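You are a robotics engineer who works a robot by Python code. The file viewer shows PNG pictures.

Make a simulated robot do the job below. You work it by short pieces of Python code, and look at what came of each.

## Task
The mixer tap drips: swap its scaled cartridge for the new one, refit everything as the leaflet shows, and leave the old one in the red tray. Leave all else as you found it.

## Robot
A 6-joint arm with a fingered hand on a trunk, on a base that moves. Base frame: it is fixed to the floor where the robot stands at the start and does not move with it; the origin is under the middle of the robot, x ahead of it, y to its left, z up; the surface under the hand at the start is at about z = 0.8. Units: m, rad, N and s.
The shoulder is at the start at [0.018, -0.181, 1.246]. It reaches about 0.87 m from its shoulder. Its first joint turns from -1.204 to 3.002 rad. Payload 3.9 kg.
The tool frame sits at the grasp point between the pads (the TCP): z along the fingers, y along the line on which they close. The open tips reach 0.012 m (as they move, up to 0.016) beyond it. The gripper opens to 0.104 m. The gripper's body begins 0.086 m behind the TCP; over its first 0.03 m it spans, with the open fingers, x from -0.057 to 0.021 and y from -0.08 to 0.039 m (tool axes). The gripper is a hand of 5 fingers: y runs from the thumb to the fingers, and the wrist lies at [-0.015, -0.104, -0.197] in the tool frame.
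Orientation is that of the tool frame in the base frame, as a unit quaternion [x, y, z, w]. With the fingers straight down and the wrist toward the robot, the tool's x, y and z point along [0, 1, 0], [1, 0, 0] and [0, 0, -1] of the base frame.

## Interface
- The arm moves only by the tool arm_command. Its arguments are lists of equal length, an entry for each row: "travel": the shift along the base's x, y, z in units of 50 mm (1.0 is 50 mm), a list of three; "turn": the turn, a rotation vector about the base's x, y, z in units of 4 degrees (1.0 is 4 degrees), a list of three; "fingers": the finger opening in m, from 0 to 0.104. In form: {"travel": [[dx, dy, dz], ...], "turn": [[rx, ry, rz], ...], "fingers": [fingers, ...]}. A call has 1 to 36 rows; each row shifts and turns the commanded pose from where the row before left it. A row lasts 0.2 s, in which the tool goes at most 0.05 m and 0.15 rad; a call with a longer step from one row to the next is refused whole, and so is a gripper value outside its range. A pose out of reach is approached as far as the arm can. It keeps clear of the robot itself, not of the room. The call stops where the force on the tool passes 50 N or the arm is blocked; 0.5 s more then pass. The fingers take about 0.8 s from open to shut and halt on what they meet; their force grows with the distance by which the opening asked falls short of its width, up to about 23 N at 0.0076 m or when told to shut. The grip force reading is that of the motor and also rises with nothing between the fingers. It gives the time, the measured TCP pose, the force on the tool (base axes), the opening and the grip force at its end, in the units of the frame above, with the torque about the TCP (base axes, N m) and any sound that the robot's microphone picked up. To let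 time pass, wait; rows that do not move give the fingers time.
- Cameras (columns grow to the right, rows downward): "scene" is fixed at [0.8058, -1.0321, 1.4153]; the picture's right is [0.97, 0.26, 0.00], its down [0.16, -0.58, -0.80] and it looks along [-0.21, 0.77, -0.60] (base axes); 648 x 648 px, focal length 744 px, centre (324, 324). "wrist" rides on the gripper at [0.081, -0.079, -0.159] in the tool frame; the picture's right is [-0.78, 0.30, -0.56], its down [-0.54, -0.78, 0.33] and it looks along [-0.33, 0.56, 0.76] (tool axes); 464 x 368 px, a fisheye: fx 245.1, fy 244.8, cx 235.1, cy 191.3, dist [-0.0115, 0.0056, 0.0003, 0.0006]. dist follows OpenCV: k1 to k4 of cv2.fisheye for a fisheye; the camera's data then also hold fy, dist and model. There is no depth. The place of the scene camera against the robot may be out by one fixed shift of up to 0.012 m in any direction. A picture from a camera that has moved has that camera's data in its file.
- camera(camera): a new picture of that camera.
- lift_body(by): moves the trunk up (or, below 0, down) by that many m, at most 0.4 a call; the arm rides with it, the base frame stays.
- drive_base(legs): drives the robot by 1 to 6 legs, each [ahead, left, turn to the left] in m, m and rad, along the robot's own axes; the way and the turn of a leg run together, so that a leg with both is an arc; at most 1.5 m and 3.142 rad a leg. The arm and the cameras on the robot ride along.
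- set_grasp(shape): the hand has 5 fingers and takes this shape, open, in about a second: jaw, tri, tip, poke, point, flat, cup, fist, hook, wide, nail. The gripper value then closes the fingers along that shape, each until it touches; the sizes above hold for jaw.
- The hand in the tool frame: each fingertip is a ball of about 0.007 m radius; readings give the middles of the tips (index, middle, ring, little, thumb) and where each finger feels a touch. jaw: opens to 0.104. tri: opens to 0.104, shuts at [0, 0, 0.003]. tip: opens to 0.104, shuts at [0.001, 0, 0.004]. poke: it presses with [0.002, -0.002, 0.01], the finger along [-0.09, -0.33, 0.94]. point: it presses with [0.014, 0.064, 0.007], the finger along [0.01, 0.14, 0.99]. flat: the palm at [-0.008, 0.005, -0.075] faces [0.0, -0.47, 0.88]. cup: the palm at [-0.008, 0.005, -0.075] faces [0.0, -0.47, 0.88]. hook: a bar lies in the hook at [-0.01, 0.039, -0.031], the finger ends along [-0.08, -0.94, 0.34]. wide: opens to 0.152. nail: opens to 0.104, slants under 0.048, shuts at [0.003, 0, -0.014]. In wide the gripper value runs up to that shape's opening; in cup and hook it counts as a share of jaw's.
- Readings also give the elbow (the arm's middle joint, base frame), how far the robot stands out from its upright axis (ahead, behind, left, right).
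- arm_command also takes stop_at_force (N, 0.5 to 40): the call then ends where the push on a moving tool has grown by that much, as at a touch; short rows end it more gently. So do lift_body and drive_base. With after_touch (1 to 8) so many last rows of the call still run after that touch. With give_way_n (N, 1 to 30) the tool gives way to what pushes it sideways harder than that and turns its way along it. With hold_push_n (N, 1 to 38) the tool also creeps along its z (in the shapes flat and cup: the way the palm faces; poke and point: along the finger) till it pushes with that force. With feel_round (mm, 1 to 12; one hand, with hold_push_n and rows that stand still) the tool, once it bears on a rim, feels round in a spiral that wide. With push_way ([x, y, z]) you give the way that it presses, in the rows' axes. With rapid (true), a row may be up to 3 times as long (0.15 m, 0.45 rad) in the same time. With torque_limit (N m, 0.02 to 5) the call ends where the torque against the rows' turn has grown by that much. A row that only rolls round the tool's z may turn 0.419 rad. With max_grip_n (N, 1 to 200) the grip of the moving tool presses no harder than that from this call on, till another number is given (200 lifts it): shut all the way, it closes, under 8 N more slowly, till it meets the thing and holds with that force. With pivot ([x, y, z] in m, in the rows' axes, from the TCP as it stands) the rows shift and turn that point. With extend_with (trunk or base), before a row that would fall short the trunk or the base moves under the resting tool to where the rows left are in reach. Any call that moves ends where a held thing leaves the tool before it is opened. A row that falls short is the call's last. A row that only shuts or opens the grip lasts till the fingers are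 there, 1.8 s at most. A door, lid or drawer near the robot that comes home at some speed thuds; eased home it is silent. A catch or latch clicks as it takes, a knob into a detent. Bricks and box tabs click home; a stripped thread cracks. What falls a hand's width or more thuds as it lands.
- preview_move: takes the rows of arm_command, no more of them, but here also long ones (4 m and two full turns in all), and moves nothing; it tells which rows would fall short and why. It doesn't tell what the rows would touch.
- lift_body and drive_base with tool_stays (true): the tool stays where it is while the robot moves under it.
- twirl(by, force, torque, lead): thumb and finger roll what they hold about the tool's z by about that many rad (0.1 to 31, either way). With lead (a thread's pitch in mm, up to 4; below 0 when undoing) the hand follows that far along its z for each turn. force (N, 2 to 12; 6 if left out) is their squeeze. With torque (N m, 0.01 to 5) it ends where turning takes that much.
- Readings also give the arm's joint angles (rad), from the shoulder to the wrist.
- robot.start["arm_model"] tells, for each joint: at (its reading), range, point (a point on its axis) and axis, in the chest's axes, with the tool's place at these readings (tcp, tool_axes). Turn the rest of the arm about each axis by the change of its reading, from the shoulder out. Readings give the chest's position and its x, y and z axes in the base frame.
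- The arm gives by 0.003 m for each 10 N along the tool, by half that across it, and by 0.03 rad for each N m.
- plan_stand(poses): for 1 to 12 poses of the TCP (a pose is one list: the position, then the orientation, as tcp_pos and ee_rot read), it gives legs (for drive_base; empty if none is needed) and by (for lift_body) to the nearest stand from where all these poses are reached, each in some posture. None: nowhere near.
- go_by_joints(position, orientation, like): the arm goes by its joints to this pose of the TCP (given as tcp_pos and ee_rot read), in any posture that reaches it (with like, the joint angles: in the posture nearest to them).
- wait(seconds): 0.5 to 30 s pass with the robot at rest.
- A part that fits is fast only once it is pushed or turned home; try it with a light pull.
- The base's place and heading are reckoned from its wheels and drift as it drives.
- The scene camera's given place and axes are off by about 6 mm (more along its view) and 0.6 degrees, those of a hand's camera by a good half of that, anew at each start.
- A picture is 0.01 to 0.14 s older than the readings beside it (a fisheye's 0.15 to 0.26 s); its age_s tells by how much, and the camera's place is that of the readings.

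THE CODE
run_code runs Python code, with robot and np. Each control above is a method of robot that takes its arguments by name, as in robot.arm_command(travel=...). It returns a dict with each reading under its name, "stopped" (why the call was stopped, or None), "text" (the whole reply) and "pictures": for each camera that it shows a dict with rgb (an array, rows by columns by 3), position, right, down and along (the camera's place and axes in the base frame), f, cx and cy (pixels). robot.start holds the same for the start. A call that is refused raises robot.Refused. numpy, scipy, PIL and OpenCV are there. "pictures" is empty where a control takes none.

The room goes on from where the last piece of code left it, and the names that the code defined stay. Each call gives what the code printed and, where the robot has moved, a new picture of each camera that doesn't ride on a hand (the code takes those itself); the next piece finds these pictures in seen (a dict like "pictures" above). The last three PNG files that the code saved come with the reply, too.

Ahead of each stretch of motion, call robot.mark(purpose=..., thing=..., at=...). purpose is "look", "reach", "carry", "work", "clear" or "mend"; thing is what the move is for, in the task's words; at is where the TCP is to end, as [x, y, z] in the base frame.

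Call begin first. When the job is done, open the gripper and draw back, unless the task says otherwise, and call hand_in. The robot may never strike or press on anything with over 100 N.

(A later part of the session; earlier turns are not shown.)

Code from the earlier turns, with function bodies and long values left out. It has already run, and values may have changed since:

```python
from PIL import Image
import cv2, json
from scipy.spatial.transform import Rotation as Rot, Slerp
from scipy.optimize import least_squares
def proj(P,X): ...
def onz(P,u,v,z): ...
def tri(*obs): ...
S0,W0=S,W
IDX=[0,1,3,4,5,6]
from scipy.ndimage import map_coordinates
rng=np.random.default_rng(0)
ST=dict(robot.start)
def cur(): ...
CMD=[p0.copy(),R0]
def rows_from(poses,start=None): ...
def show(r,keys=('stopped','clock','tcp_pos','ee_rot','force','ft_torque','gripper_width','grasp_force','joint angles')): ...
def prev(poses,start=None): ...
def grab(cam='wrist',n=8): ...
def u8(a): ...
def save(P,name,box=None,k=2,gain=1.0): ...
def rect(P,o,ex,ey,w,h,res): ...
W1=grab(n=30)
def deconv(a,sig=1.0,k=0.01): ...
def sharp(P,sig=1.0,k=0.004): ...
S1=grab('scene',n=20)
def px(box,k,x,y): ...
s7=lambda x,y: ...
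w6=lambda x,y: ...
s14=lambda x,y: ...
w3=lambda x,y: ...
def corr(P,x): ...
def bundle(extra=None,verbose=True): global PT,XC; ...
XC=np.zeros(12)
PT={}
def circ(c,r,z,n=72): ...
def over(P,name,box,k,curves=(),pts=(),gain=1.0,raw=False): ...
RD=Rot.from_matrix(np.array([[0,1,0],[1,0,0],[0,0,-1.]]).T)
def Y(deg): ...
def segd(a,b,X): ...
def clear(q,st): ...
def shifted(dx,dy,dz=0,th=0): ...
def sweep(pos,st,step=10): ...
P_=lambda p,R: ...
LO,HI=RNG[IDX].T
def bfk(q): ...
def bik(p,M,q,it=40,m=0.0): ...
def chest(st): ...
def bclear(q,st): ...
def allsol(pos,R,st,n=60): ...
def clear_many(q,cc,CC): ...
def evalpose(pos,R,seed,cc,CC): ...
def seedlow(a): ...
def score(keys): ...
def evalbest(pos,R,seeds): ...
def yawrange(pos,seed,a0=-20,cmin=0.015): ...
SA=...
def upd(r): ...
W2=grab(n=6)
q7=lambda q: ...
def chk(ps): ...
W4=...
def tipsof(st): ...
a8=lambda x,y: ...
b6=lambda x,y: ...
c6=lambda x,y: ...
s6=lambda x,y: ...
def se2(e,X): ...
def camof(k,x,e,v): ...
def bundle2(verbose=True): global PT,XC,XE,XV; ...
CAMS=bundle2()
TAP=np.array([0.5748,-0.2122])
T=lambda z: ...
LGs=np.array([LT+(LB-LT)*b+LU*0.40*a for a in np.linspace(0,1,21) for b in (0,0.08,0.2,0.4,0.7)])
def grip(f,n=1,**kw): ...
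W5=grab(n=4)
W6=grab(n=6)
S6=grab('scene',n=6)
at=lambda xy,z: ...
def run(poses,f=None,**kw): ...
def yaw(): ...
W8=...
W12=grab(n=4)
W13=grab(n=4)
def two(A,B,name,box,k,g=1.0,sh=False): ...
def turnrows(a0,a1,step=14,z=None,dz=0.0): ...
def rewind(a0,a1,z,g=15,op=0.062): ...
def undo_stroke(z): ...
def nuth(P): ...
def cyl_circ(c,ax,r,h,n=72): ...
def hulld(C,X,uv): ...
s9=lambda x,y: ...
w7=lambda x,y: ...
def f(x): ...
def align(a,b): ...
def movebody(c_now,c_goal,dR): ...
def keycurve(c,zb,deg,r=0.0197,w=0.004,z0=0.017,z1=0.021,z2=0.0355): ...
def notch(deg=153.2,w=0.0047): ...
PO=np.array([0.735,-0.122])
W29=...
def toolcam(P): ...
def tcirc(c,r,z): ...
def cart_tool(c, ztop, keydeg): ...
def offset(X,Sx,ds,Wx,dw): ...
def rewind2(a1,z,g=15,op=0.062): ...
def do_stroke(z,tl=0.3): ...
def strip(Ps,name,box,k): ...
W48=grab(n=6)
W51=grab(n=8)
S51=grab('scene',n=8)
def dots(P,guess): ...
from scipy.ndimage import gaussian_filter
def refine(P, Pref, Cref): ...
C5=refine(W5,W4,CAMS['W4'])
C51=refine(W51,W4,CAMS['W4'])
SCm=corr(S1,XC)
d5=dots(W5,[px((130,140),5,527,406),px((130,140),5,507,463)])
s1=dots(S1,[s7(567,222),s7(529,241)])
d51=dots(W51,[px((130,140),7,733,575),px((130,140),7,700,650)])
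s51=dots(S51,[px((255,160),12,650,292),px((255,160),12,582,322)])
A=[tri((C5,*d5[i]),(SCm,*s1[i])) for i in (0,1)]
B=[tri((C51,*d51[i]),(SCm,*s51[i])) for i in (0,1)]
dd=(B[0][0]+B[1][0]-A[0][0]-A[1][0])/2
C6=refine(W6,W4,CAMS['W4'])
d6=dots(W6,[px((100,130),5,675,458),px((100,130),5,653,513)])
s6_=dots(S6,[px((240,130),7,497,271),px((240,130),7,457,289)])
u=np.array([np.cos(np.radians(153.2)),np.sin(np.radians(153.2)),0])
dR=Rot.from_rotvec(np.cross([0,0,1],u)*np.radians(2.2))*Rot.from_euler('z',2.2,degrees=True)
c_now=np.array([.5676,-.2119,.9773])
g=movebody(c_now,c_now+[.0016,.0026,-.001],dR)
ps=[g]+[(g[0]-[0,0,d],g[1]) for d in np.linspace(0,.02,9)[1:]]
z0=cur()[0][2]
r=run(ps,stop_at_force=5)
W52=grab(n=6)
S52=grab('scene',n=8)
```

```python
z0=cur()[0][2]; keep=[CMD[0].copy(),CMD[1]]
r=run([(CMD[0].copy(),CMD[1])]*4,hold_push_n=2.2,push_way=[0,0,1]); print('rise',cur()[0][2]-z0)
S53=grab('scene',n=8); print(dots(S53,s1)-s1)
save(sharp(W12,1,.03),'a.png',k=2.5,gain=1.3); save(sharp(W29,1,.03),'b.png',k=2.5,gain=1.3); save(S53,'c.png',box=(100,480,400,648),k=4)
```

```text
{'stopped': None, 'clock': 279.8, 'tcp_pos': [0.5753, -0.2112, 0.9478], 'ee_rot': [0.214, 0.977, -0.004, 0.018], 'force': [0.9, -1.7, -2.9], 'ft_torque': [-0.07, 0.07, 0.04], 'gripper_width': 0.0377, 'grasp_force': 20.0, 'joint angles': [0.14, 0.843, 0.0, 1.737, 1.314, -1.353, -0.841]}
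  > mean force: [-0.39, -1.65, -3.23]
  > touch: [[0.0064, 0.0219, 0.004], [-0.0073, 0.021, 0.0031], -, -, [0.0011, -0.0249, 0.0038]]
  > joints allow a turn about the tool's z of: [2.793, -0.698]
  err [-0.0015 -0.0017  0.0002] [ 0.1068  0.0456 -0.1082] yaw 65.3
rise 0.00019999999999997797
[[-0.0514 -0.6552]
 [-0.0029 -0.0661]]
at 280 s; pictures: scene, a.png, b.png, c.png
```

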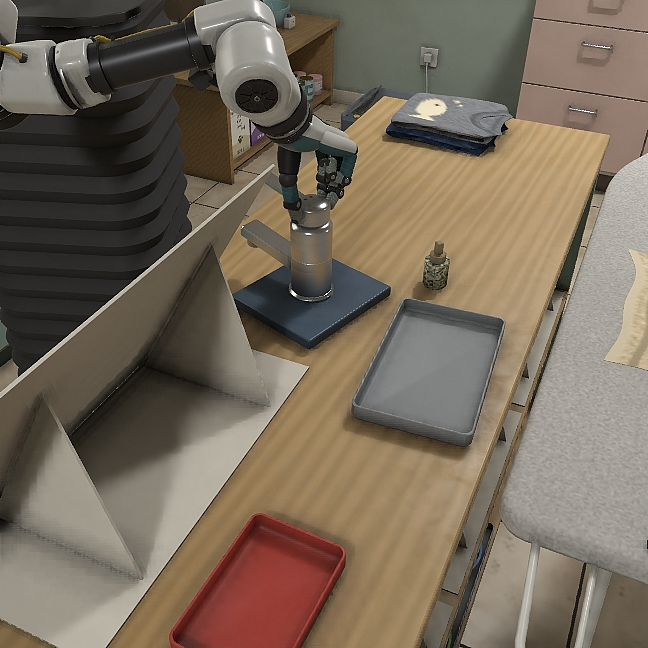

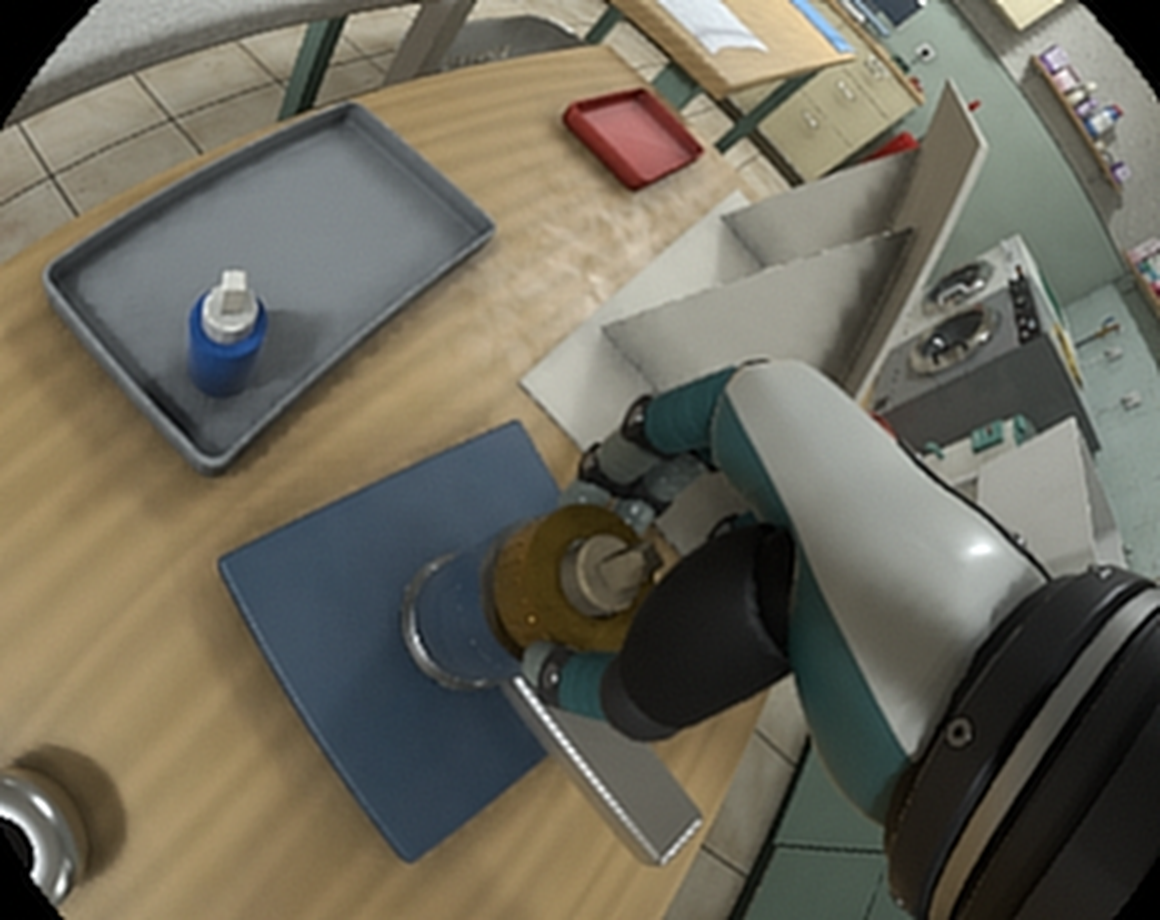

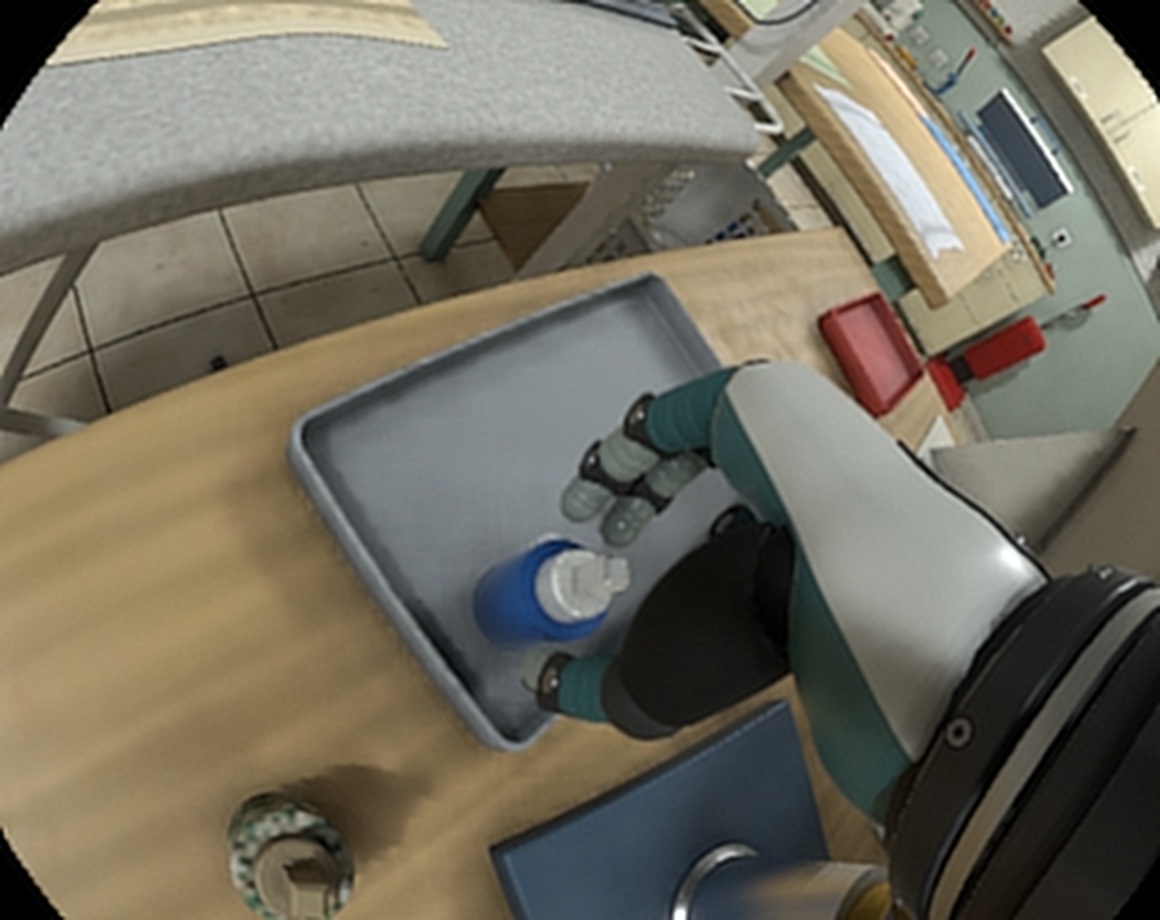

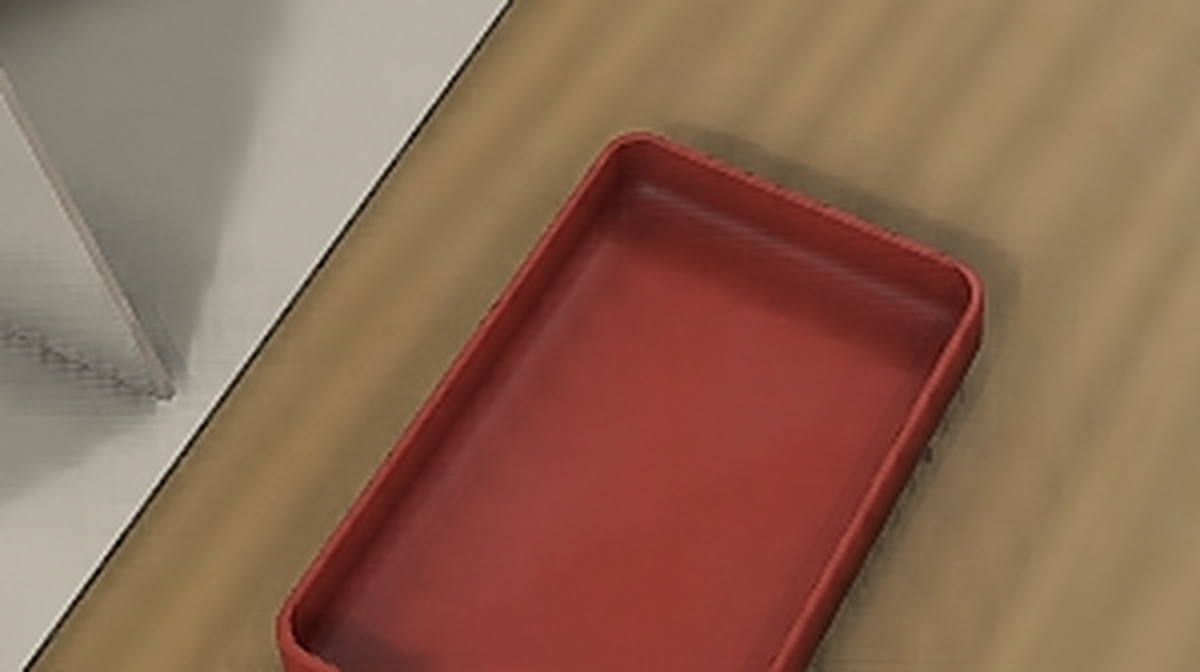

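```python
C12=corr(W12,XC);C29=corr(W29,XC);C1=CAMS['W1']; k25=lambda x,y:px((0,0),2.5,x,y); c4=lambda x,y:px((100,480),4,x,y)
print('red a',tri((SCm,*c4(630,130)),(C12,*k25(637,180)),(C29,*k25(875,408))))
print('red b',tri((SCm,*c4(985,275)),(C12,*k25(564,112))))
print('red c',tri((SCm,*c4(278,630)),(C12,*k25(704,148))))
print('red d',onz(C12,*k25(645,88),.821))
print('leaflet far top',tri((C12,*k25(950,82)),(C1,*w3(541,903))))
print('leaflet near top',PT['lt'],'far bottom',onz(C1,*w3(80,835),.807))
print('table end',onz(C12,*k25(608,45),.802),onz(C12,*k25(790,190),.802),onz(C1,*w3(15,930),.802))
print('other table corner',tri((C12,*k25(722,92)),(C29,*k25(940,300))),tri((C12,*k25(722,92)),(C1,*w3(330,885))))
print('other table leg foot',onz(C12,*k25(722,148),0),onz(C1,*w3(68,892),0))
print('green cabinet foot',onz(C12,*k25(805,740),0),onz(C12,*k25(730,915),0),onz(C12,*k25(765,845),0))
print('beige cabinet foot',onz(C12,*k25(800,180),0))
# floor maps from several hand views
def floormap(C,P,z=0.0):
    Q=dict(C);Q['rgb']=P['rgb']; o=np.array([1.0,0.6,z]); im=rect(Q,o,np.array([0,-1.,0]),np.array([-1.,0,0]),2.4,2.2,0.004)
    a,b=np.meshgrid(np.arange(im.shape[1])*.004,np.arange(im.shape[0])*.004); X=o+a[...,None]*[0,-1,0]+b[...,None]*[-1,0,0]; im[((X-C['position'])@C['along'])<0]=0
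    im=u8(im*1.3).copy()
    for y in np.arange(0.5,-1.8,-.5): cv2.line(im,(int((0.6-y)/.004),0),(int((0.6-y)/.004),549),(255,0,0),1); cv2.putText(im,'%.1f'%y,(int((0.6-y)/.004),12),0,.4,(255,255,0))
    for x in np.arange(0.5,-1.2,-.5): cv2.line(im,(0,int((1-x)/.004)),(599,int((1-x)/.004)),(255,0,0),1); cv2.putText(im,'%.1f'%x,(0,int((1-x)/.004)),0,.4,(255,255,0))
    return im
Image.fromarray(np.vstack([np.hstack([floormap(C12,W12),floormap(C1,W1)]),np.hstack([floormap(CAMS['W0'],W0),floormap(corr(W13,XC),W13)])])).save('a.png')
```

```text
red a (array([ 0.631 , -0.5937,  0.8156]), [0.0042, 0.0011, 0.0051])
red b (array([ 0.7181, -0.6075,  0.8127]), [0.0014, 0.0014])
red c (array([ 0.6002, -0.7368,  0.8208]), [0.0001, 0.0001])
red d [ 0.688  -0.7524  0.821 ]
leaflet far top (array([ 0.4986, -0.7485,  1.0651]), [0.0039, 0.0039])
leaflet near top [ 0.5699 -0.3453  1.0652] far bottom [ 0.3507 -0.733   0.807 ]
table end [ 0.7604 -0.8314  0.802 ] [ 0.4741 -0.8909  0.802 ] [ 0.2758 -0.758   0.802 ]
other table corner (array([ 0.627 , -0.8799,  0.8398]), [0.004, 0.004]) (array([ 0.61  , -1.2068,  0.7833]), [0.0478, 0.0478])
other table leg foot [ 0.3807 -2.8912  0.    ] [ 0.4706 -2.2326  0.    ]
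green cabinet foot [-0.6837 -0.687   0.    ] [-0.5966 -0.1568  0.    ] [-0.6398 -0.3629  0.    ]
beige cabinet foot [-0.0829 -3.4102  0.    ]
at 280 s; pictures: a.png
```

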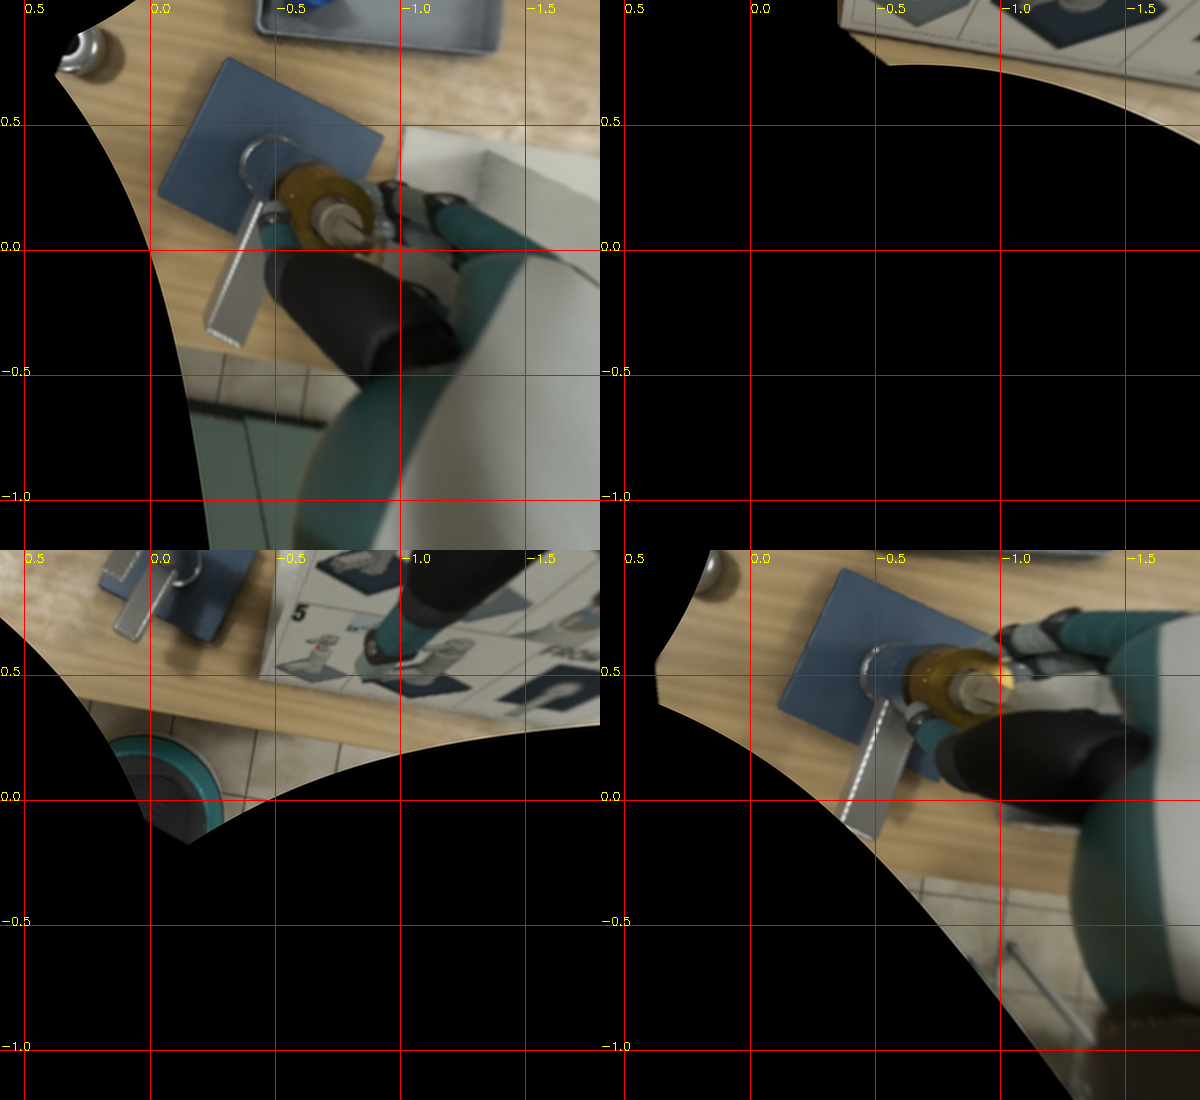

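```python
import inspect
print(PO, LGs.shape, LO, HI, SA.shape)
S=grab('scene',6); save(S,'s.png',None,1.6)
W=grab('wrist',4); save(W,'w.png',None,2)
```

```text
[ 0.735 -0.122] (105, 3) [-1.1519 -0.4014  0.0349 -2.8623 -2.0071 -3.002 ] [2.9671 2.5656 2.5133 2.8623 2.0071 3.002 ] (1, 4)
at 280 s; pictures: s.png, w.png
```

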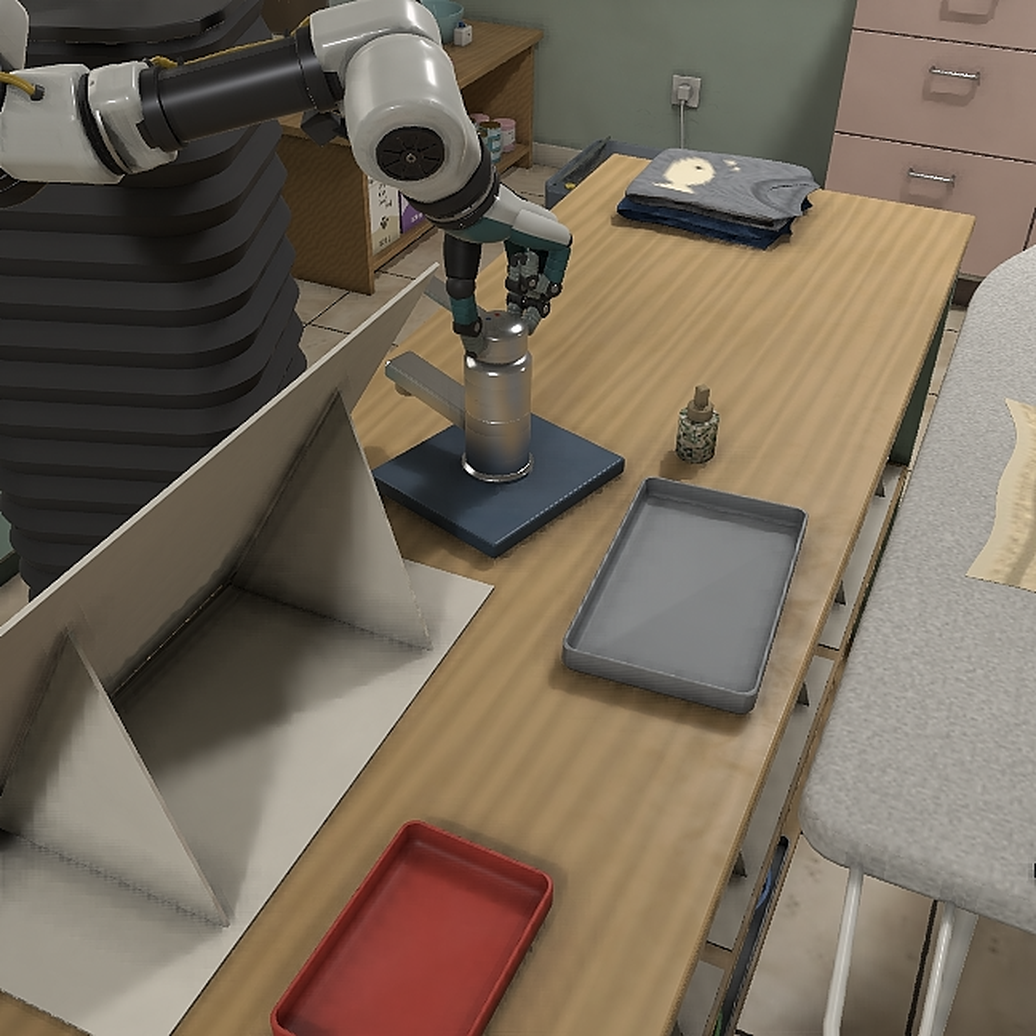

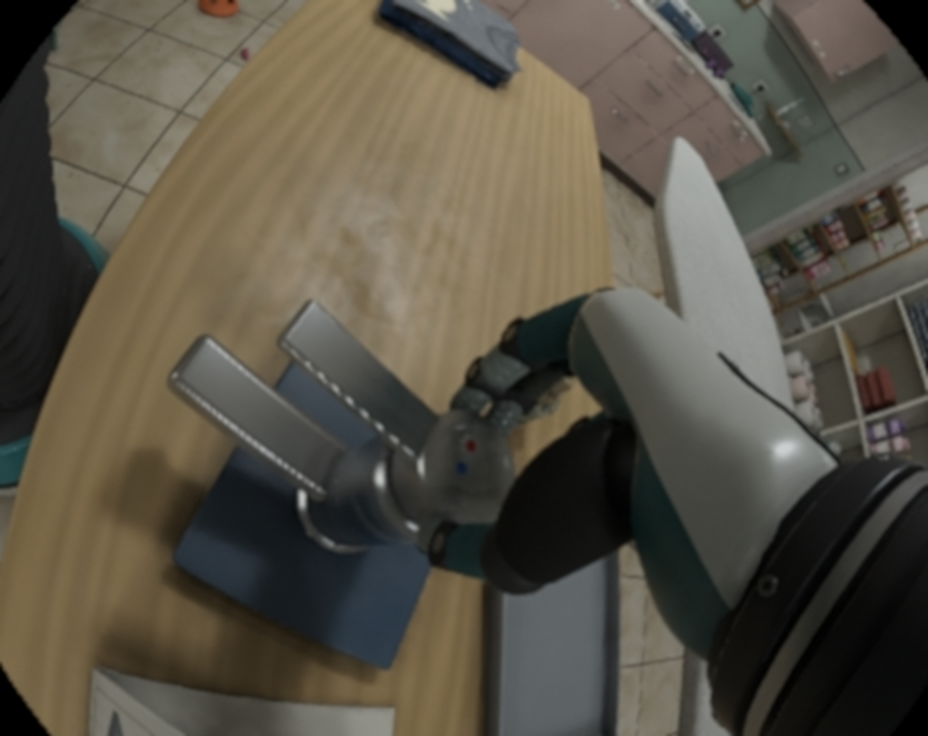

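```python
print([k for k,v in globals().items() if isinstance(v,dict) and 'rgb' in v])
print(LGs.round(2)[::6].tolist())
SA=np.array([(0.075+0.17*y-b,y,dz,th) for y in np.arange(-0.95,-0.24,0.05) for b in (0,0.04) for dz in (0.085,0.0,-0.1) for th in np.arange(0.1,1.31,0.15)])
ch=[chest(shifted(*s)) for s in SA]; cc=np.array([a for a,b in ch]); CC=np.array([b for a,b in ch]); print(len(SA))
q0=np.array(ST['joint angles'])[IDX]
res=[]
for tgt in [(0.659,-0.68),(0.654,-0.705)]:
  for yw in (40,60,80,100,120):
    bs,bq,bm,bc=evalbest([*tgt,0.84],Y(yw),[q0,[0.7,0.3,1.0,1.0,-1.4,-0.8]])
    bs[bq[:,1]>1.2]=-9
    for dz in (0.085,0,-0.1):
        m=np.where(SA[:,2]==dz,bs,-9); i=m.argmax()
        print(tgt,yw,dz,SA[i].round(2),'score %.3f margin %.2f clear %.3f'%(m[i],bm[i],bc[i]),bq[i].round(2))
```

```text
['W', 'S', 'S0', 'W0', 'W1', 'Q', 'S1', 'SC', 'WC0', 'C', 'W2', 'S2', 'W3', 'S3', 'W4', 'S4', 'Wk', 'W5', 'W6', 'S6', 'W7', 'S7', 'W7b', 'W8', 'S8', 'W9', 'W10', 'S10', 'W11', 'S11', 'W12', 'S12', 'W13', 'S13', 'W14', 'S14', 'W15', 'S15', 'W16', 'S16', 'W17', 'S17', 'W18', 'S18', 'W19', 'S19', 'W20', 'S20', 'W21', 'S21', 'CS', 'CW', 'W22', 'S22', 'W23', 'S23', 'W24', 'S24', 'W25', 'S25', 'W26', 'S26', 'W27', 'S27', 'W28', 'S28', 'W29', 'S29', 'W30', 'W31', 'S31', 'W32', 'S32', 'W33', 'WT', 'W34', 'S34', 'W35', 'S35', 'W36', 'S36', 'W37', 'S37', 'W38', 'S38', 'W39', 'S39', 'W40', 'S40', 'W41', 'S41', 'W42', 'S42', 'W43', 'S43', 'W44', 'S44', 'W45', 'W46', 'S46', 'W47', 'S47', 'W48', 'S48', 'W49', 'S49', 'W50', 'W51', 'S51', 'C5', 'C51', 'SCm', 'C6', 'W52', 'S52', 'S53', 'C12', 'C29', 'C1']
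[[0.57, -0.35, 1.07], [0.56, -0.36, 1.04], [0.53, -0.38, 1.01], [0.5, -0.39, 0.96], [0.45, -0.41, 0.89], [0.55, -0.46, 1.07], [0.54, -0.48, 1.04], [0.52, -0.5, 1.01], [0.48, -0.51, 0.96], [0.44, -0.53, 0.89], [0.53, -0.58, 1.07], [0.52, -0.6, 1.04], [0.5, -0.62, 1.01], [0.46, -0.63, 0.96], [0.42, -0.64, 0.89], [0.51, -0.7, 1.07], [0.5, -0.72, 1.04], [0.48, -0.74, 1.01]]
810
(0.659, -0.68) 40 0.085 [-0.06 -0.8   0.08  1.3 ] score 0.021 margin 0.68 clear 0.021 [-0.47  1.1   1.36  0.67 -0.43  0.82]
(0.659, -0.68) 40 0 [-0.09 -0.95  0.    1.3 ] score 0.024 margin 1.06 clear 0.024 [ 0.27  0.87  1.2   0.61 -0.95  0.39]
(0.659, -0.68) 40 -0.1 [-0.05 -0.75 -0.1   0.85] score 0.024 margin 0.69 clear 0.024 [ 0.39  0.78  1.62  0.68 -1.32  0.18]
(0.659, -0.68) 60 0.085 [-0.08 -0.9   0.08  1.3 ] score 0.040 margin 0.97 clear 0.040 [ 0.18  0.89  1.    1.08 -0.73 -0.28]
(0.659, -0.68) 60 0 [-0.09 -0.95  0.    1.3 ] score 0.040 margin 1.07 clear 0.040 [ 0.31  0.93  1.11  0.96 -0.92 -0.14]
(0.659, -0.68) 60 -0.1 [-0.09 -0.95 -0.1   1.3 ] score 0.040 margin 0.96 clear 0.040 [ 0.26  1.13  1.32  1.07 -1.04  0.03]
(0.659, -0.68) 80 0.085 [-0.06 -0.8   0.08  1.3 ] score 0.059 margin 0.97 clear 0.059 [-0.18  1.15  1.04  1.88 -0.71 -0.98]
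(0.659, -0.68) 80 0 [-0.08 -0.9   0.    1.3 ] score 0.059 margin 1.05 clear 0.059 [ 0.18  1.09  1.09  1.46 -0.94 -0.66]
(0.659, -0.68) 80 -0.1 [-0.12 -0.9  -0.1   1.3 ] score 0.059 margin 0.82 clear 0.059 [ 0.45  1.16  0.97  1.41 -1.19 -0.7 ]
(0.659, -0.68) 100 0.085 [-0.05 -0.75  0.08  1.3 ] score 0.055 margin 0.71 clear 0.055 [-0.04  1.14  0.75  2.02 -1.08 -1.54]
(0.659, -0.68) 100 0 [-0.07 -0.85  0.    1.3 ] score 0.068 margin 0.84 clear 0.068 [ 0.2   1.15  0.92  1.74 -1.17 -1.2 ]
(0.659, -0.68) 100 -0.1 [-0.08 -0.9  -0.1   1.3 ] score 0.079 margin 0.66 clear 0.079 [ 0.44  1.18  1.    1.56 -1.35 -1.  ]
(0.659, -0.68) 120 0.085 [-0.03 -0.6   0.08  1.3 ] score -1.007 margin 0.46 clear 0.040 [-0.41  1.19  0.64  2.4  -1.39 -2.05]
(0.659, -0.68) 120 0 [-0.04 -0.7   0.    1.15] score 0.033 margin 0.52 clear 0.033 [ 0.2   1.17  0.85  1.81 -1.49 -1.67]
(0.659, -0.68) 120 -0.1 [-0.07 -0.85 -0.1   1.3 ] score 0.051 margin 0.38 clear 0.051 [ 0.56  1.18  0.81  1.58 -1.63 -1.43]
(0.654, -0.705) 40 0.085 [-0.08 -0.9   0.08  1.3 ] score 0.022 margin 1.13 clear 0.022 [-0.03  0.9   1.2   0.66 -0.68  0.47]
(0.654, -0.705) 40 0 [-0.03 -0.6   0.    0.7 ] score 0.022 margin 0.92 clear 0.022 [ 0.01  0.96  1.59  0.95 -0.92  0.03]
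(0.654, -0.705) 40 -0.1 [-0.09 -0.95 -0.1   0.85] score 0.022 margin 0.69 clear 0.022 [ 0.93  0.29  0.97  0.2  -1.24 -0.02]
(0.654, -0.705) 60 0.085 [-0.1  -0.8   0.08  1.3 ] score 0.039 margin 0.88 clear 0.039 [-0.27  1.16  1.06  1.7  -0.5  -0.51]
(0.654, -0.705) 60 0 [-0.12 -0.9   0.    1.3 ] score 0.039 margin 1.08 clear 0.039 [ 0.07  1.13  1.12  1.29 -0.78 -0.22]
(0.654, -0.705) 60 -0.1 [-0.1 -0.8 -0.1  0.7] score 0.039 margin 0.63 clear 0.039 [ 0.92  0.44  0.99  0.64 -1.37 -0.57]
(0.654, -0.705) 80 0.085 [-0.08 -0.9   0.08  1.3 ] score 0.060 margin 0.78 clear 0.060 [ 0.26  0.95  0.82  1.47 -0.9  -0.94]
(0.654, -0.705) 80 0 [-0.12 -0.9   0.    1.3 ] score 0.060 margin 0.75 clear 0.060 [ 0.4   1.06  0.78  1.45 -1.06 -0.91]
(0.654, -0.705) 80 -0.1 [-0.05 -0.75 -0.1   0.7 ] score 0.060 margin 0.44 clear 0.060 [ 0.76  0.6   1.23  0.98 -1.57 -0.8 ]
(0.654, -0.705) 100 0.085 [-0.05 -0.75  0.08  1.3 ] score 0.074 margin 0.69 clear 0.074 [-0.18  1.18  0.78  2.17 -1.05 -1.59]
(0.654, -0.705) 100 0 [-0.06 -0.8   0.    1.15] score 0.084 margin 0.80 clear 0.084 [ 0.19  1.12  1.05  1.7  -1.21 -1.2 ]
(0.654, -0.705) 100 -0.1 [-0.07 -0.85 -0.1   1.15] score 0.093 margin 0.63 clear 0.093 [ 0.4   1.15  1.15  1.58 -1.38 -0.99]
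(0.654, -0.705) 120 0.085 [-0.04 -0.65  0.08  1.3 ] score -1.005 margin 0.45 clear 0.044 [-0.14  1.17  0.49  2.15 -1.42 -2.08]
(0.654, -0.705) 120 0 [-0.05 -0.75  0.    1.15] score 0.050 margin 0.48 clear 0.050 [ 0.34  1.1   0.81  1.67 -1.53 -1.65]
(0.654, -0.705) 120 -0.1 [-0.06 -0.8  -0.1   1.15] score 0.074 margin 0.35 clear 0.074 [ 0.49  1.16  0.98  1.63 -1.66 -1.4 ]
at 280 s; pictures: none, as the robot has not moved
```

```python
out=[]
for tgt in [(0.657,-0.69)]:
  for yw in (70,80,90,100):
    sc=np.full(len(SA),9.); qs=[]; mm=sc.copy(); seed=None
    bs,bq,bm,bc=evalbest([*tgt,0.84],Y(yw),[q0,[0.7,0.3,1.0,1.0,-1.4,-0.8]])
    q=bq.copy(); cl=bc.copy(); mg=bm.copy(); er=np.where(bs<-0.5,1,0.); q1max=q[:,1].copy()
    for z in np.arange(0.88,1.17,0.04):
        q,e=bik(np.einsum('nji,nj->ni',CC,np.array([*tgt,z])-cc),CC.transpose(0,2,1)@Y(yw).as_matrix(),q,20)
        cl=np.minimum(cl,clear_many(q,cc,CC)); mg=np.minimum(mg,np.minimum(q-LO,HI-q).min(1)); er=np.maximum(er,e); q1max=np.maximum(q1max,q[:,1])
    for i in np.where((er<1e-3)&(cl>0.045)&(mg>0.2)&(q1max<1.2))[0]:
        out.append((yw,*SA[i],cl[i],mg[i],q1max[i],*bq[i],*q[i]))
out=np.array(out); print(len(out))
np.set_printoptions(linewidth=200,suppress=True)
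for dz in (0.085,0,-0.1):
    o=out[out[:,3]==dz]; o=o[np.argsort(-o[:,2]-0.001*o[:,5])]
    print(dz); print(o[:22].round(2))
for n in ['W0','W1','W2','W3','W4','W5','W6']:
    P=globals()[n]; print(n,np.round(P['position'],2),np.round(P['along'],2))
```

```text
0
Traceback (most recent call last):
  File "code85", line 15, in <module>
    o=out[out[:,3]==dz]; o=o[np.argsort(-o[:,2]-0.001*o[:,5])]
          ~~~^^^^^
IndexError: too many indices for array: array is 1-dimensional, but 2 were indexed
at 280 s; pictures: none, as the robot has not moved
```

```python
SA=np.array([(0.075+0.17*y-b,y,dz,th) for y in np.arange(-0.95,-0.24,0.05) for b in (0,0.04,0.08) for dz in (0.1,0.085,0.0,-0.1) for th in np.arange(0.1,1.31,0.15)])
ch=[chest(shifted(*s)) for s in SA]; cc=np.array([a for a,b in ch]); CC=np.array([b for a,b in ch]); print(len(SA))
out=[]
for tgt in [(0.657,-0.69)]:
  for yw in (70,80,90,100):
    bs,bq,bm,bc=evalbest([*tgt,0.84],Y(yw),[q0,[0.7,0.3,1.0,1.0,-1.4,-0.8]])
    q=bq.copy(); cl=bc.copy(); mg=bm.copy(); er=np.where(bs<-0.5,1,0.); q1max=q[:,1].copy(); jump=np.zeros(len(q))
    for z in np.arange(0.86,1.141,0.02):
        qp=q.copy()
        q,e=bik(np.einsum('nji,nj->ni',CC,np.array([*tgt,z])-cc),CC.transpose(0,2,1)@Y(yw).as_matrix(),q,12)
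        cl=np.minimum(cl,clear_many(q,cc,CC)); mg=np.minimum(mg,np.minimum(q-LO,HI-q).min(1)); er=np.maximum(er,e); q1max=np.maximum(q1max,q[:,1]); jump=np.maximum(jump,np.abs(q-qp).max(1))
    for i in np.where((er<1e-3)&(cl>0.03))[0]:
        out.append((yw,*SA[i],cl[i],mg[i],q1max[i],jump[i],*bq[i],*q[i]))
out=np.array(out); print(len(out))
np.set_printoptions(linewidth=200,suppress=True)
for dz in (0.085,0,-0.1):
    o=out[out[:,3]==dz]; o=o[np.argsort(-o[:,2]-0.001*o[:,5])]
    print(dz); print(o[:25].round(2))
for n in ['W0','W1','W2','W3','W4','W5','W6']:
    P=globals()[n]; print(n,np.round(P['position'],2),np.round(P['along'],2))
```

```text
1620
65
0.085
[[80.   -0.04 -0.7   0.08  0.85  0.03  0.5   1.15  0.1   0.44  0.74  0.94  1.23 -1.15 -1.1   0.54  1.15  1.51  1.47 -1.5  -0.54]
 [90.   -0.05 -0.75  0.08  1.    0.04  0.61  1.34  0.12  0.46  0.82  0.79  1.35 -1.19 -1.28  0.39  1.34  1.42  1.71 -1.4  -0.69]
 [80.   -0.06 -0.8   0.08  1.    0.03  0.52  1.12  0.11  0.51  0.73  0.83  1.18 -1.08 -1.03  0.59  1.12  1.45  1.36 -1.49 -0.46]
 [90.   -0.06 -0.8   0.08  1.    0.03  0.38  1.05  0.25  0.76  0.7   0.46  1.16 -1.18 -1.4   0.71  1.05  1.33  1.36 -1.63 -0.68]
 [80.   -0.07 -0.85  0.08  1.15  0.03  0.78  1.41  0.12  0.43  0.83  0.81  1.29 -1.   -0.98  0.29  1.41  1.44  1.62 -1.2  -0.4 ]
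 [80.   -0.07 -0.85  0.08  1.    0.03  0.37  0.88  0.29  0.85  0.62  0.4   1.04 -1.03 -1.22  0.82  0.88  1.31  1.09 -1.62 -0.52]]
0
[[ 80.    -0.03  -0.6    0.     0.7    0.03   0.16   1.12   0.08   0.37   0.87   1.22   1.35  -1.31  -1.     0.88   1.05   1.43   1.43  -1.85  -0.6 ]
 [100.    -0.03  -0.6    0.     0.85   0.03   0.15   1.48   0.12   0.28   1.06   1.07   1.64  -1.41  -1.38   0.73   1.33   1.3    1.76  -1.86  -0.93]
 [ 90.    -0.04  -0.65   0.     0.85   0.05   0.22   1.33   0.1    0.29   0.99   1.18   1.51  -1.29  -1.11   0.77   1.23   1.4    1.61  -1.79  -0.7 ]
 [100.    -0.04  -0.65   0.     0.85   0.03   0.03   1.19   0.09   0.43   0.93   1.04   1.46  -1.47  -1.33   0.93   1.12   1.28   1.53  -1.97  -0.88]
 [ 80.    -0.04  -0.65   0.     0.7    0.03   0.09   0.92   0.07   0.5    0.74   1.18   1.19  -1.36  -0.97   0.99   0.87   1.39   1.24  -1.92  -0.59]
 [ 80.    -0.04  -0.65   0.     0.85   0.03   0.48   1.93   0.11   0.15   1.04   1.31   1.52  -1.12  -0.89  -0.04   1.93   1.43   2.38  -1.06  -0.8 ]
 [ 90.    -0.04  -0.7    0.     0.85   0.05   0.1    1.07   0.08   0.46   0.85   1.12   1.33  -1.36  -1.09   0.95   1.01   1.34   1.37  -1.9   -0.68]
 [ 90.    -0.08  -0.7    0.     1.     0.03   0.18   1.34   0.11   0.43   1.01   0.88   1.5   -1.31  -1.23   0.89   1.22   1.16   1.45  -1.83  -0.8 ]
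 [ 80.    -0.04  -0.7    0.     0.7    0.03   0.06   0.74   0.06   0.62   0.62   1.09   1.04  -1.38  -0.97   1.09   0.71   1.32   1.06  -1.95  -0.61]
 [ 80.    -0.04  -0.7    0.     0.85   0.03   0.23   1.15   0.08   0.34   0.89   1.25   1.31  -1.22  -0.85   0.84   1.07   1.46   1.38  -1.78  -0.49]
 [100.    -0.05  -0.75   0.     1.     0.05   0.1    1.21   0.09   0.44   0.94   1.01   1.44  -1.38  -1.24   0.93   1.12   1.25   1.46  -1.91  -0.81]
 [ 90.    -0.05  -0.75   0.     1.     0.05   0.28   1.35   0.1    0.29   0.99   1.16   1.48  -1.21  -1.     0.77   1.23   1.38   1.53  -1.73  -0.61]
 [ 90.    -0.05  -0.75   0.     0.85   0.04   0.06   0.87   0.06   0.62   0.72   1.     1.16  -1.4   -1.1    1.09   0.83   1.25   1.15  -1.95  -0.71]
 [ 80.    -0.09  -0.75   0.     1.     0.03   0.23   1.18   0.09   0.46   0.93   0.97   1.33  -1.2   -0.96   0.95   1.1    1.22   1.26  -1.77  -0.6 ]
 [ 80.    -0.05  -0.75   0.     0.85   0.03   0.14   0.91   0.07   0.51   0.74   1.15   1.13  -1.29  -0.86   1.     0.87   1.37   1.14  -1.87  -0.52]
 [ 80.    -0.05  -0.75   0.     0.7    0.03   0.08   0.59   0.06   0.75   0.5    0.95   0.91  -1.37  -1.     1.18   0.57   1.2    0.89  -1.93  -0.66]
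 [100.    -0.06  -0.8    0.     1.15   0.07   0.29   1.56   0.14   0.28   1.07   1.01   1.62  -1.25  -1.2    0.71   1.36   1.25   1.66  -1.72  -0.77]
 [ 90.    -0.06  -0.8    0.     1.     0.05   0.14   1.05   0.08   0.5    0.84   1.04   1.27  -1.3   -1.01   0.99   0.99   1.27   1.24  -1.86  -0.64]
 [100.    -0.06  -0.8    0.     1.     0.05   0.03   0.98   0.08   0.66   0.8    0.84   1.24  -1.43  -1.27   1.11   0.93   1.13   1.2   -1.97  -0.85]
 [ 90.    -0.1   -0.8    0.     1.15   0.04   0.21   1.31   0.12   0.52   1.     0.75   1.43  -1.26  -1.19   0.97   1.2    1.07   1.32  -1.8   -0.77]
 [ 90.    -0.06  -0.8    0.     0.85   0.04   0.07   0.71   0.08   0.8    0.6    0.81   1.    -1.38  -1.15   1.21   0.68   1.1    0.96  -1.94  -0.78]
 [ 80.    -0.06  -0.8    0.     1.     0.03   0.25   1.12   0.08   0.38   0.87   1.18   1.24  -1.17  -0.76   0.89   1.04   1.39   1.25  -1.76  -0.44]
 [ 80.    -0.1   -0.8    0.     1.15   0.03   0.41   1.56   0.15   0.29   1.06   0.98   1.49  -1.07  -0.9    0.72   1.33   1.23   1.46  -1.6   -0.53]
 [ 80.    -0.06  -0.8    0.     0.85   0.03   0.12   0.73   0.06   0.67   0.61   1.     0.98  -1.3   -0.9    1.13   0.7    1.24   0.94  -1.88  -0.58]
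 [ 80.    -0.1   -0.8    0.     1.     0.03   0.19   0.96   0.09   0.69   0.8    0.79   1.14  -1.24  -1.01   1.14   0.91   1.08   1.    -1.82  -0.66]]
-0.1
[[80.   -0.04 -0.65 -0.1   0.85  0.03  0.16  2.19  0.11  0.06  1.33  1.48  1.74 -1.07 -0.74 -0.13  2.19  1.21  2.71 -1.21 -0.92]
 [80.   -0.13 -0.75 -0.1   1.15  0.03  0.06  1.44  0.34  0.29  1.28  0.96  1.69 -1.2  -0.92  2.02  0.96  0.28  0.27 -1.84 -1.1 ]
 [80.   -0.09 -0.75 -0.1   0.85  0.03  0.03  0.81  0.1   0.78  0.77  1.04  1.08 -1.48 -0.86  1.62  0.66  0.73  0.64 -1.97 -0.85]
 [80.   -0.1  -0.8  -0.1   1.    0.03  0.05  0.96  0.11  0.66  0.92  1.08  1.19 -1.39 -0.77  1.6   0.77  0.76  0.64 -1.96 -0.8 ]
 [80.   -0.06 -0.8  -0.1   0.7   0.03  0.08  0.46  0.08  0.92  0.44  1.02  0.8  -1.53 -0.85  1.61  0.39  0.75  0.6  -1.92 -0.76]
 [90.   -0.07 -0.85 -0.1   0.85  0.04  0.11  0.57  0.29  0.98  0.55  0.87  0.89 -1.54 -1.    1.85  0.47  0.3   0.5  -1.8  -1.01]
 [80.   -0.07 -0.85 -0.1   1.    0.03  0.01  0.88  0.09  0.62  0.84  1.24  1.1  -1.39 -0.62  1.46  0.72  1.01  0.74 -2.   -0.61]
 [80.   -0.11 -0.85 -0.1   1.15  0.03  0.08  1.14  0.13  0.52  1.06  1.07  1.32 -1.27 -0.71  1.63  0.87  0.72  0.59 -1.93 -0.8 ]
 [80.   -0.07 -0.85 -0.1   0.85  0.03  0.1   0.58  0.08  0.87  0.56  1.05  0.85 -1.48 -0.77  1.6   0.49  0.77  0.58 -1.91 -0.72]
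 [90.   -0.08 -0.9  -0.1   1.15  0.05  0.03  1.    0.11  0.64  0.94  1.07  1.23 -1.4  -0.81  1.61  0.79  0.75  0.65 -1.98 -0.84]
 [80.   -0.08 -0.9  -0.1   1.15  0.03  0.04  1.05  0.1   0.51  0.98  1.22  1.21 -1.28 -0.56  1.47  0.82  0.96  0.71 -1.96 -0.61]
 [80.   -0.08 -0.9  -0.1   1.    0.03  0.13  0.71  0.09  0.82  0.68  1.03  0.91 -1.42 -0.7   1.62  0.59  0.73  0.55 -1.87 -0.71]
 [80.   -0.12 -0.9  -0.1   1.3   0.03  0.13  1.33  0.19  0.35  1.21  1.02  1.49 -1.14 -0.68  1.76  0.95  0.56  0.44 -1.85 -0.85]
 [90.   -0.09 -0.95 -0.1   1.3   0.05  0.09  1.14  0.16  0.55  1.07  1.    1.34 -1.3  -0.79  1.75  0.87  0.56  0.5  -1.9  -0.91]
 [80.   -0.09 -0.95 -0.1   1.3   0.03  0.09  1.23  0.13  0.38  1.13  1.16  1.34 -1.15 -0.51  1.53  0.92  0.86  0.63 -1.91 -0.64]
 [80.   -0.09 -0.95 -0.1   1.15  0.03  0.19  0.84  0.12  0.78  0.8   0.99  0.98 -1.35 -0.66  1.69  0.69  0.61  0.47 -1.8  -0.73]]
W0 [ 0.39 -0.26  1.22] [ 0.56 -0.33 -0.76]
W1 [ 0.28 -0.3   1.06] [ 0.83 -0.56  0.01]
W2 [ 0.4  -0.16  1.14] [ 0.92 -0.4   0.01]
W3 [ 0.47 -0.17  1.26] [ 0.65  0.05 -0.76]
W4 [ 0.47 -0.24  1.15] [ 0.55  0.35 -0.76]
W5 [ 0.47 -0.25  1.11] [ 0.55  0.35 -0.76]
W6 [ 0.47 -0.25  1.15] [ 0.55  0.34 -0.76]
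at 280 s; pictures: none, as the robot has not moved
```

```python
import time
def stand_at(x,y,th):
    # chest for a stand, from the present chest
    x0,y0,t0=ST['robot x, y, heading']; c,C=chest(ST); Rz=Rot.from_euler('z',np.atleast_1d(th-t0)[:,None]).as_matrix()
    return np.einsum('nij,j->ni',Rz,c-[x0,y0,0])+np.c_[x,y,0*np.atleast_1d(x)], Rz@C
def cart_clear(q,cc,CC):
    p,M,ps,_=bfk(q); p=cc+np.einsum('nij,nj->ni',CC,p); b=p+[0,0,-0.02]
    return np.linalg.norm(LGs[None]-b[:,None],axis=2).min(1)-0.027
def Ym(d): return Rot.from_euler('z',np.asarray(d)[:,None],degrees=True).as_matrix()@RD.as_matrix()
TG=np.array([0.661,-0.69,0.84])
def score(X,det=False):
    # X: y, back, th, pickyaw, hx,hy,hz,hyaw, vx,vy,vz,vyaw, tyaw
    n=len(X); x0,y0,t0=ST['robot x, y, heading']; c0,C0=stand_at(np.full(n,x0),np.full(n,y0),np.full(n,t0))
    ys=X[:,0]; xs=0.075+0.17*ys-X[:,1]; c1,C1_=stand_at(xs,ys,X[:,2])
    st=dict(cl=np.full(n,9.),mg=np.full(n,9.),er=np.zeros(n),q1=np.zeros(n),jl=np.zeros(n)); log=[]
    def step(q,p,yw,c,C,it=8):
        qn,e=bik(np.einsum('nji,nj->ni',C,p-c),C.transpose(0,2,1)@Ym(yw),q,it)
        cl=np.minimum(clear_many(qn,c,C),cart_clear(qn,c,C))
        st['cl']=np.minimum(st['cl'],cl); st['mg']=np.minimum(st['mg'],np.minimum(qn-LO,HI-qn).min(1)); st['er']=np.maximum(st['er'],e); st['q1']=np.maximum(st['q1'],qn[:,1]); st['jl']+=np.abs(qn-q).max(1)
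        if det: log.append(np.r_[p[0],yw[0],cl[0],qn[0]])
        return qn
    P0=np.tile([0.735,-0.122,0.836],(n,1)); q=step(np.tile(q0,(n,1)),P0,X[:,3],c0,C0,25); st['jl'][:]=0
    P1=P0+[0,0,0.07]
    for t in np.linspace(0,1,6): q=step(q,P1+(X[:,4:7]-P1)*t,X[:,3]+(X[:,7]-X[:,3])*t,c0,C0)
    for t in np.linspace(0.1,1,10):
        c,C=stand_at(x0+(xs-x0)*t,y0+(ys-y0)*t,t0+(X[:,2]-t0)*t); cl=np.minimum(clear_many(q,c,C),cart_clear(q,c,C)); st['cl']=np.minimum(st['cl'],cl)
        if det: log.append(np.r_[c[0]+C[0]@bfk(q)[0][0],0,cl[0],q[0]])
    P2=c1+np.einsum('nij,nj->ni',C1_,bfk(q)[0]); y2=X[:,7]+np.degrees(X[:,2]-t0)
    for t in np.linspace(0.2,1,5): q=step(q,P2+(X[:,8:11]-P2)*t,y2+(X[:,11]-y2)*t,c1,C1_)
    P3=TG+[0,0,0.05]
    for t in np.linspace(0.2,1,5): q=step(q,X[:,8:11]+(P3-X[:,8:11])*t,X[:,11]+(X[:,12]-X[:,11])*t,c1,C1_)
    q=step(q,np.tile(TG,(n,1)),X[:,12],c1,C1_)
    Lp=np.linalg.norm(X[:,4:7]-P1,axis=1)+np.linalg.norm(X[:,8:11]-P2,axis=1)+np.linalg.norm(X[:,8:11]-P3,axis=1)
    s=np.minimum(st['cl'],0.065)+0.15*np.minimum(st['mg'],0.25)-20*st['er']-0.3*np.maximum(st['q1']-1.15,0)-0.02*Lp-0.003*st['jl']+0.03*ys
    if det: print({k:round(float(v[0]),3) for k,v in st.items()},Lp,xs); print(np.array(log).round(3))
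    return s
lo=np.array([-0.9,0,0.4,0,0.5,-0.55,1.1,0,0.58,-0.9,0.95,50,60]); hi=np.array([-0.4,0.08,1.3,60,0.8,-0.05,1.25,90,0.78,-0.6,1.25,120,120])
mu=np.array([-0.72,0.0,0.9,35,0.66,-0.3,1.17,35,0.68,-0.76,1.12,85,90.]); Cv=np.diag(((hi-lo)/5)**2); t0_=time.time()
for it in range(40):
    X=np.clip(rng.multivariate_normal(mu,Cv,250),lo,hi); X[0]=mu; s=score(X); el=X[np.argsort(-s)[:35]]
    Cv=0.6*Cv+0.4*((el-mu).T@(el-mu))/len(el); mu=el.mean(0)
    if time.time()-t0_>45: break
print(it,mu.round(3),score(mu[None],True))
save(W1,'a.png',None,2,1.3); save(W2,'b.png',None,2,1.3); save(W0,'c.png',None,2,1.3)
```

```text
{'cl': 0.055, 'mg': 0.38, 'er': 0.0, 'q1': 1.149, 'jl': 1.987} [0.5934] [-0.0551]
[[  0.735  -0.122   0.836  37.016   0.119   0.71    0.261   0.775   0.644  -1.01   -0.799]
 [  0.735  -0.122   0.906  37.016   0.119   0.657   0.291   1.077   0.607  -1.218  -0.641]
 [  0.723  -0.167   0.945  38.41    0.086   0.63    0.412   1.202   0.725  -1.331  -0.635]
 [  0.71   -0.212   0.984  39.805   0.073   0.625   0.542   1.273   0.857  -1.415  -0.638]
 [  0.698  -0.257   1.023  41.199   0.086   0.641   0.672   1.294   0.991  -1.481  -0.659]
 [  0.686  -0.301   1.061  42.594   0.061   0.685   0.789   1.264   1.108  -1.545  -0.707]
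 [  0.674  -0.346   1.1    43.989   0.063   0.773   0.877   1.177   1.178  -1.627  -0.79 ]
 [  0.701  -0.37    1.1     0.      0.095   0.773   0.877   1.177   1.178  -1.627  -0.79 ]
 [  0.721  -0.39    1.1     0.      0.123   0.773   0.877   1.177   1.178  -1.627  -0.79 ]
 [  0.735  -0.407   1.1     0.      0.121   0.773   0.877   1.177   1.178  -1.627  -0.79 ]
 [  0.742  -0.422   1.1     0.      0.115   0.773   0.877   1.177   1.178  -1.627  -0.79 ]
 [  0.742  -0.435   1.1     0.      0.111   0.773   0.877   1.177   1.178  -1.627  -0.79 ]
 [  0.734  -0.447   1.1     0.      0.108   0.773   0.877   1.177   1.178  -1.627  -0.79 ]
 [  0.719  -0.458   1.1     0.      0.106   0.773   0.877   1.177   1.178  -1.627  -0.79 ]
 [  0.697  -0.471   1.1     0.      0.105   0.773   0.877   1.177   1.178  -1.627  -0.79 ]
 [  0.668  -0.484   1.1     0.      0.092   0.773   0.877   1.177   1.178  -1.627  -0.79 ]
 [  0.631  -0.5     1.1     0.      0.059   0.773   0.877   1.177   1.178  -1.627  -0.79 ]
 [  0.64   -0.528   1.071 100.186   0.064   0.64    0.955   1.197   1.28   -1.533  -0.808]
 [  0.649  -0.556   1.042  99.02    0.078   0.515   1.022   1.192   1.377  -1.436  -0.845]
 [  0.658  -0.585   1.013  97.854   0.095   0.407   1.072   1.16    1.465  -1.347  -0.904]
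 [  0.667  -0.613   0.984  96.688   0.087   0.326   1.099   1.101   1.537  -1.277  -0.982]
 [  0.676  -0.641   0.954  95.522   0.08    0.286   1.102   1.008   1.587  -1.236  -1.08 ]
 [  0.673  -0.651   0.942  94.456   0.071   0.212   1.12    1.027   1.637  -1.179  -1.08 ]
 [  0.67   -0.661   0.929  93.389   0.064   0.144   1.133   1.041   1.683  -1.126  -1.084]
 [  0.667  -0.67    0.916  92.323   0.058   0.084   1.143   1.049   1.725  -1.075  -1.092]
 [  0.664  -0.68    0.903  91.257   0.055   0.03    1.148   1.053   1.762  -1.029  -1.103]
 [  0.661  -0.69    0.89   90.19    0.055  -0.017   1.149   1.052   1.795  -0.988  -1.117]
 [  0.661  -0.69    0.84   90.19    0.055   0.182   0.993   0.812   1.648  -1.056  -1.275]]
39 [-0.765  0.     1.178 37.016  0.674 -0.346  1.1   43.989  0.676 -0.641  0.954 95.522 90.19 ] [0.0516]
at 280 s; pictures: a.png, b.png, c.png
```

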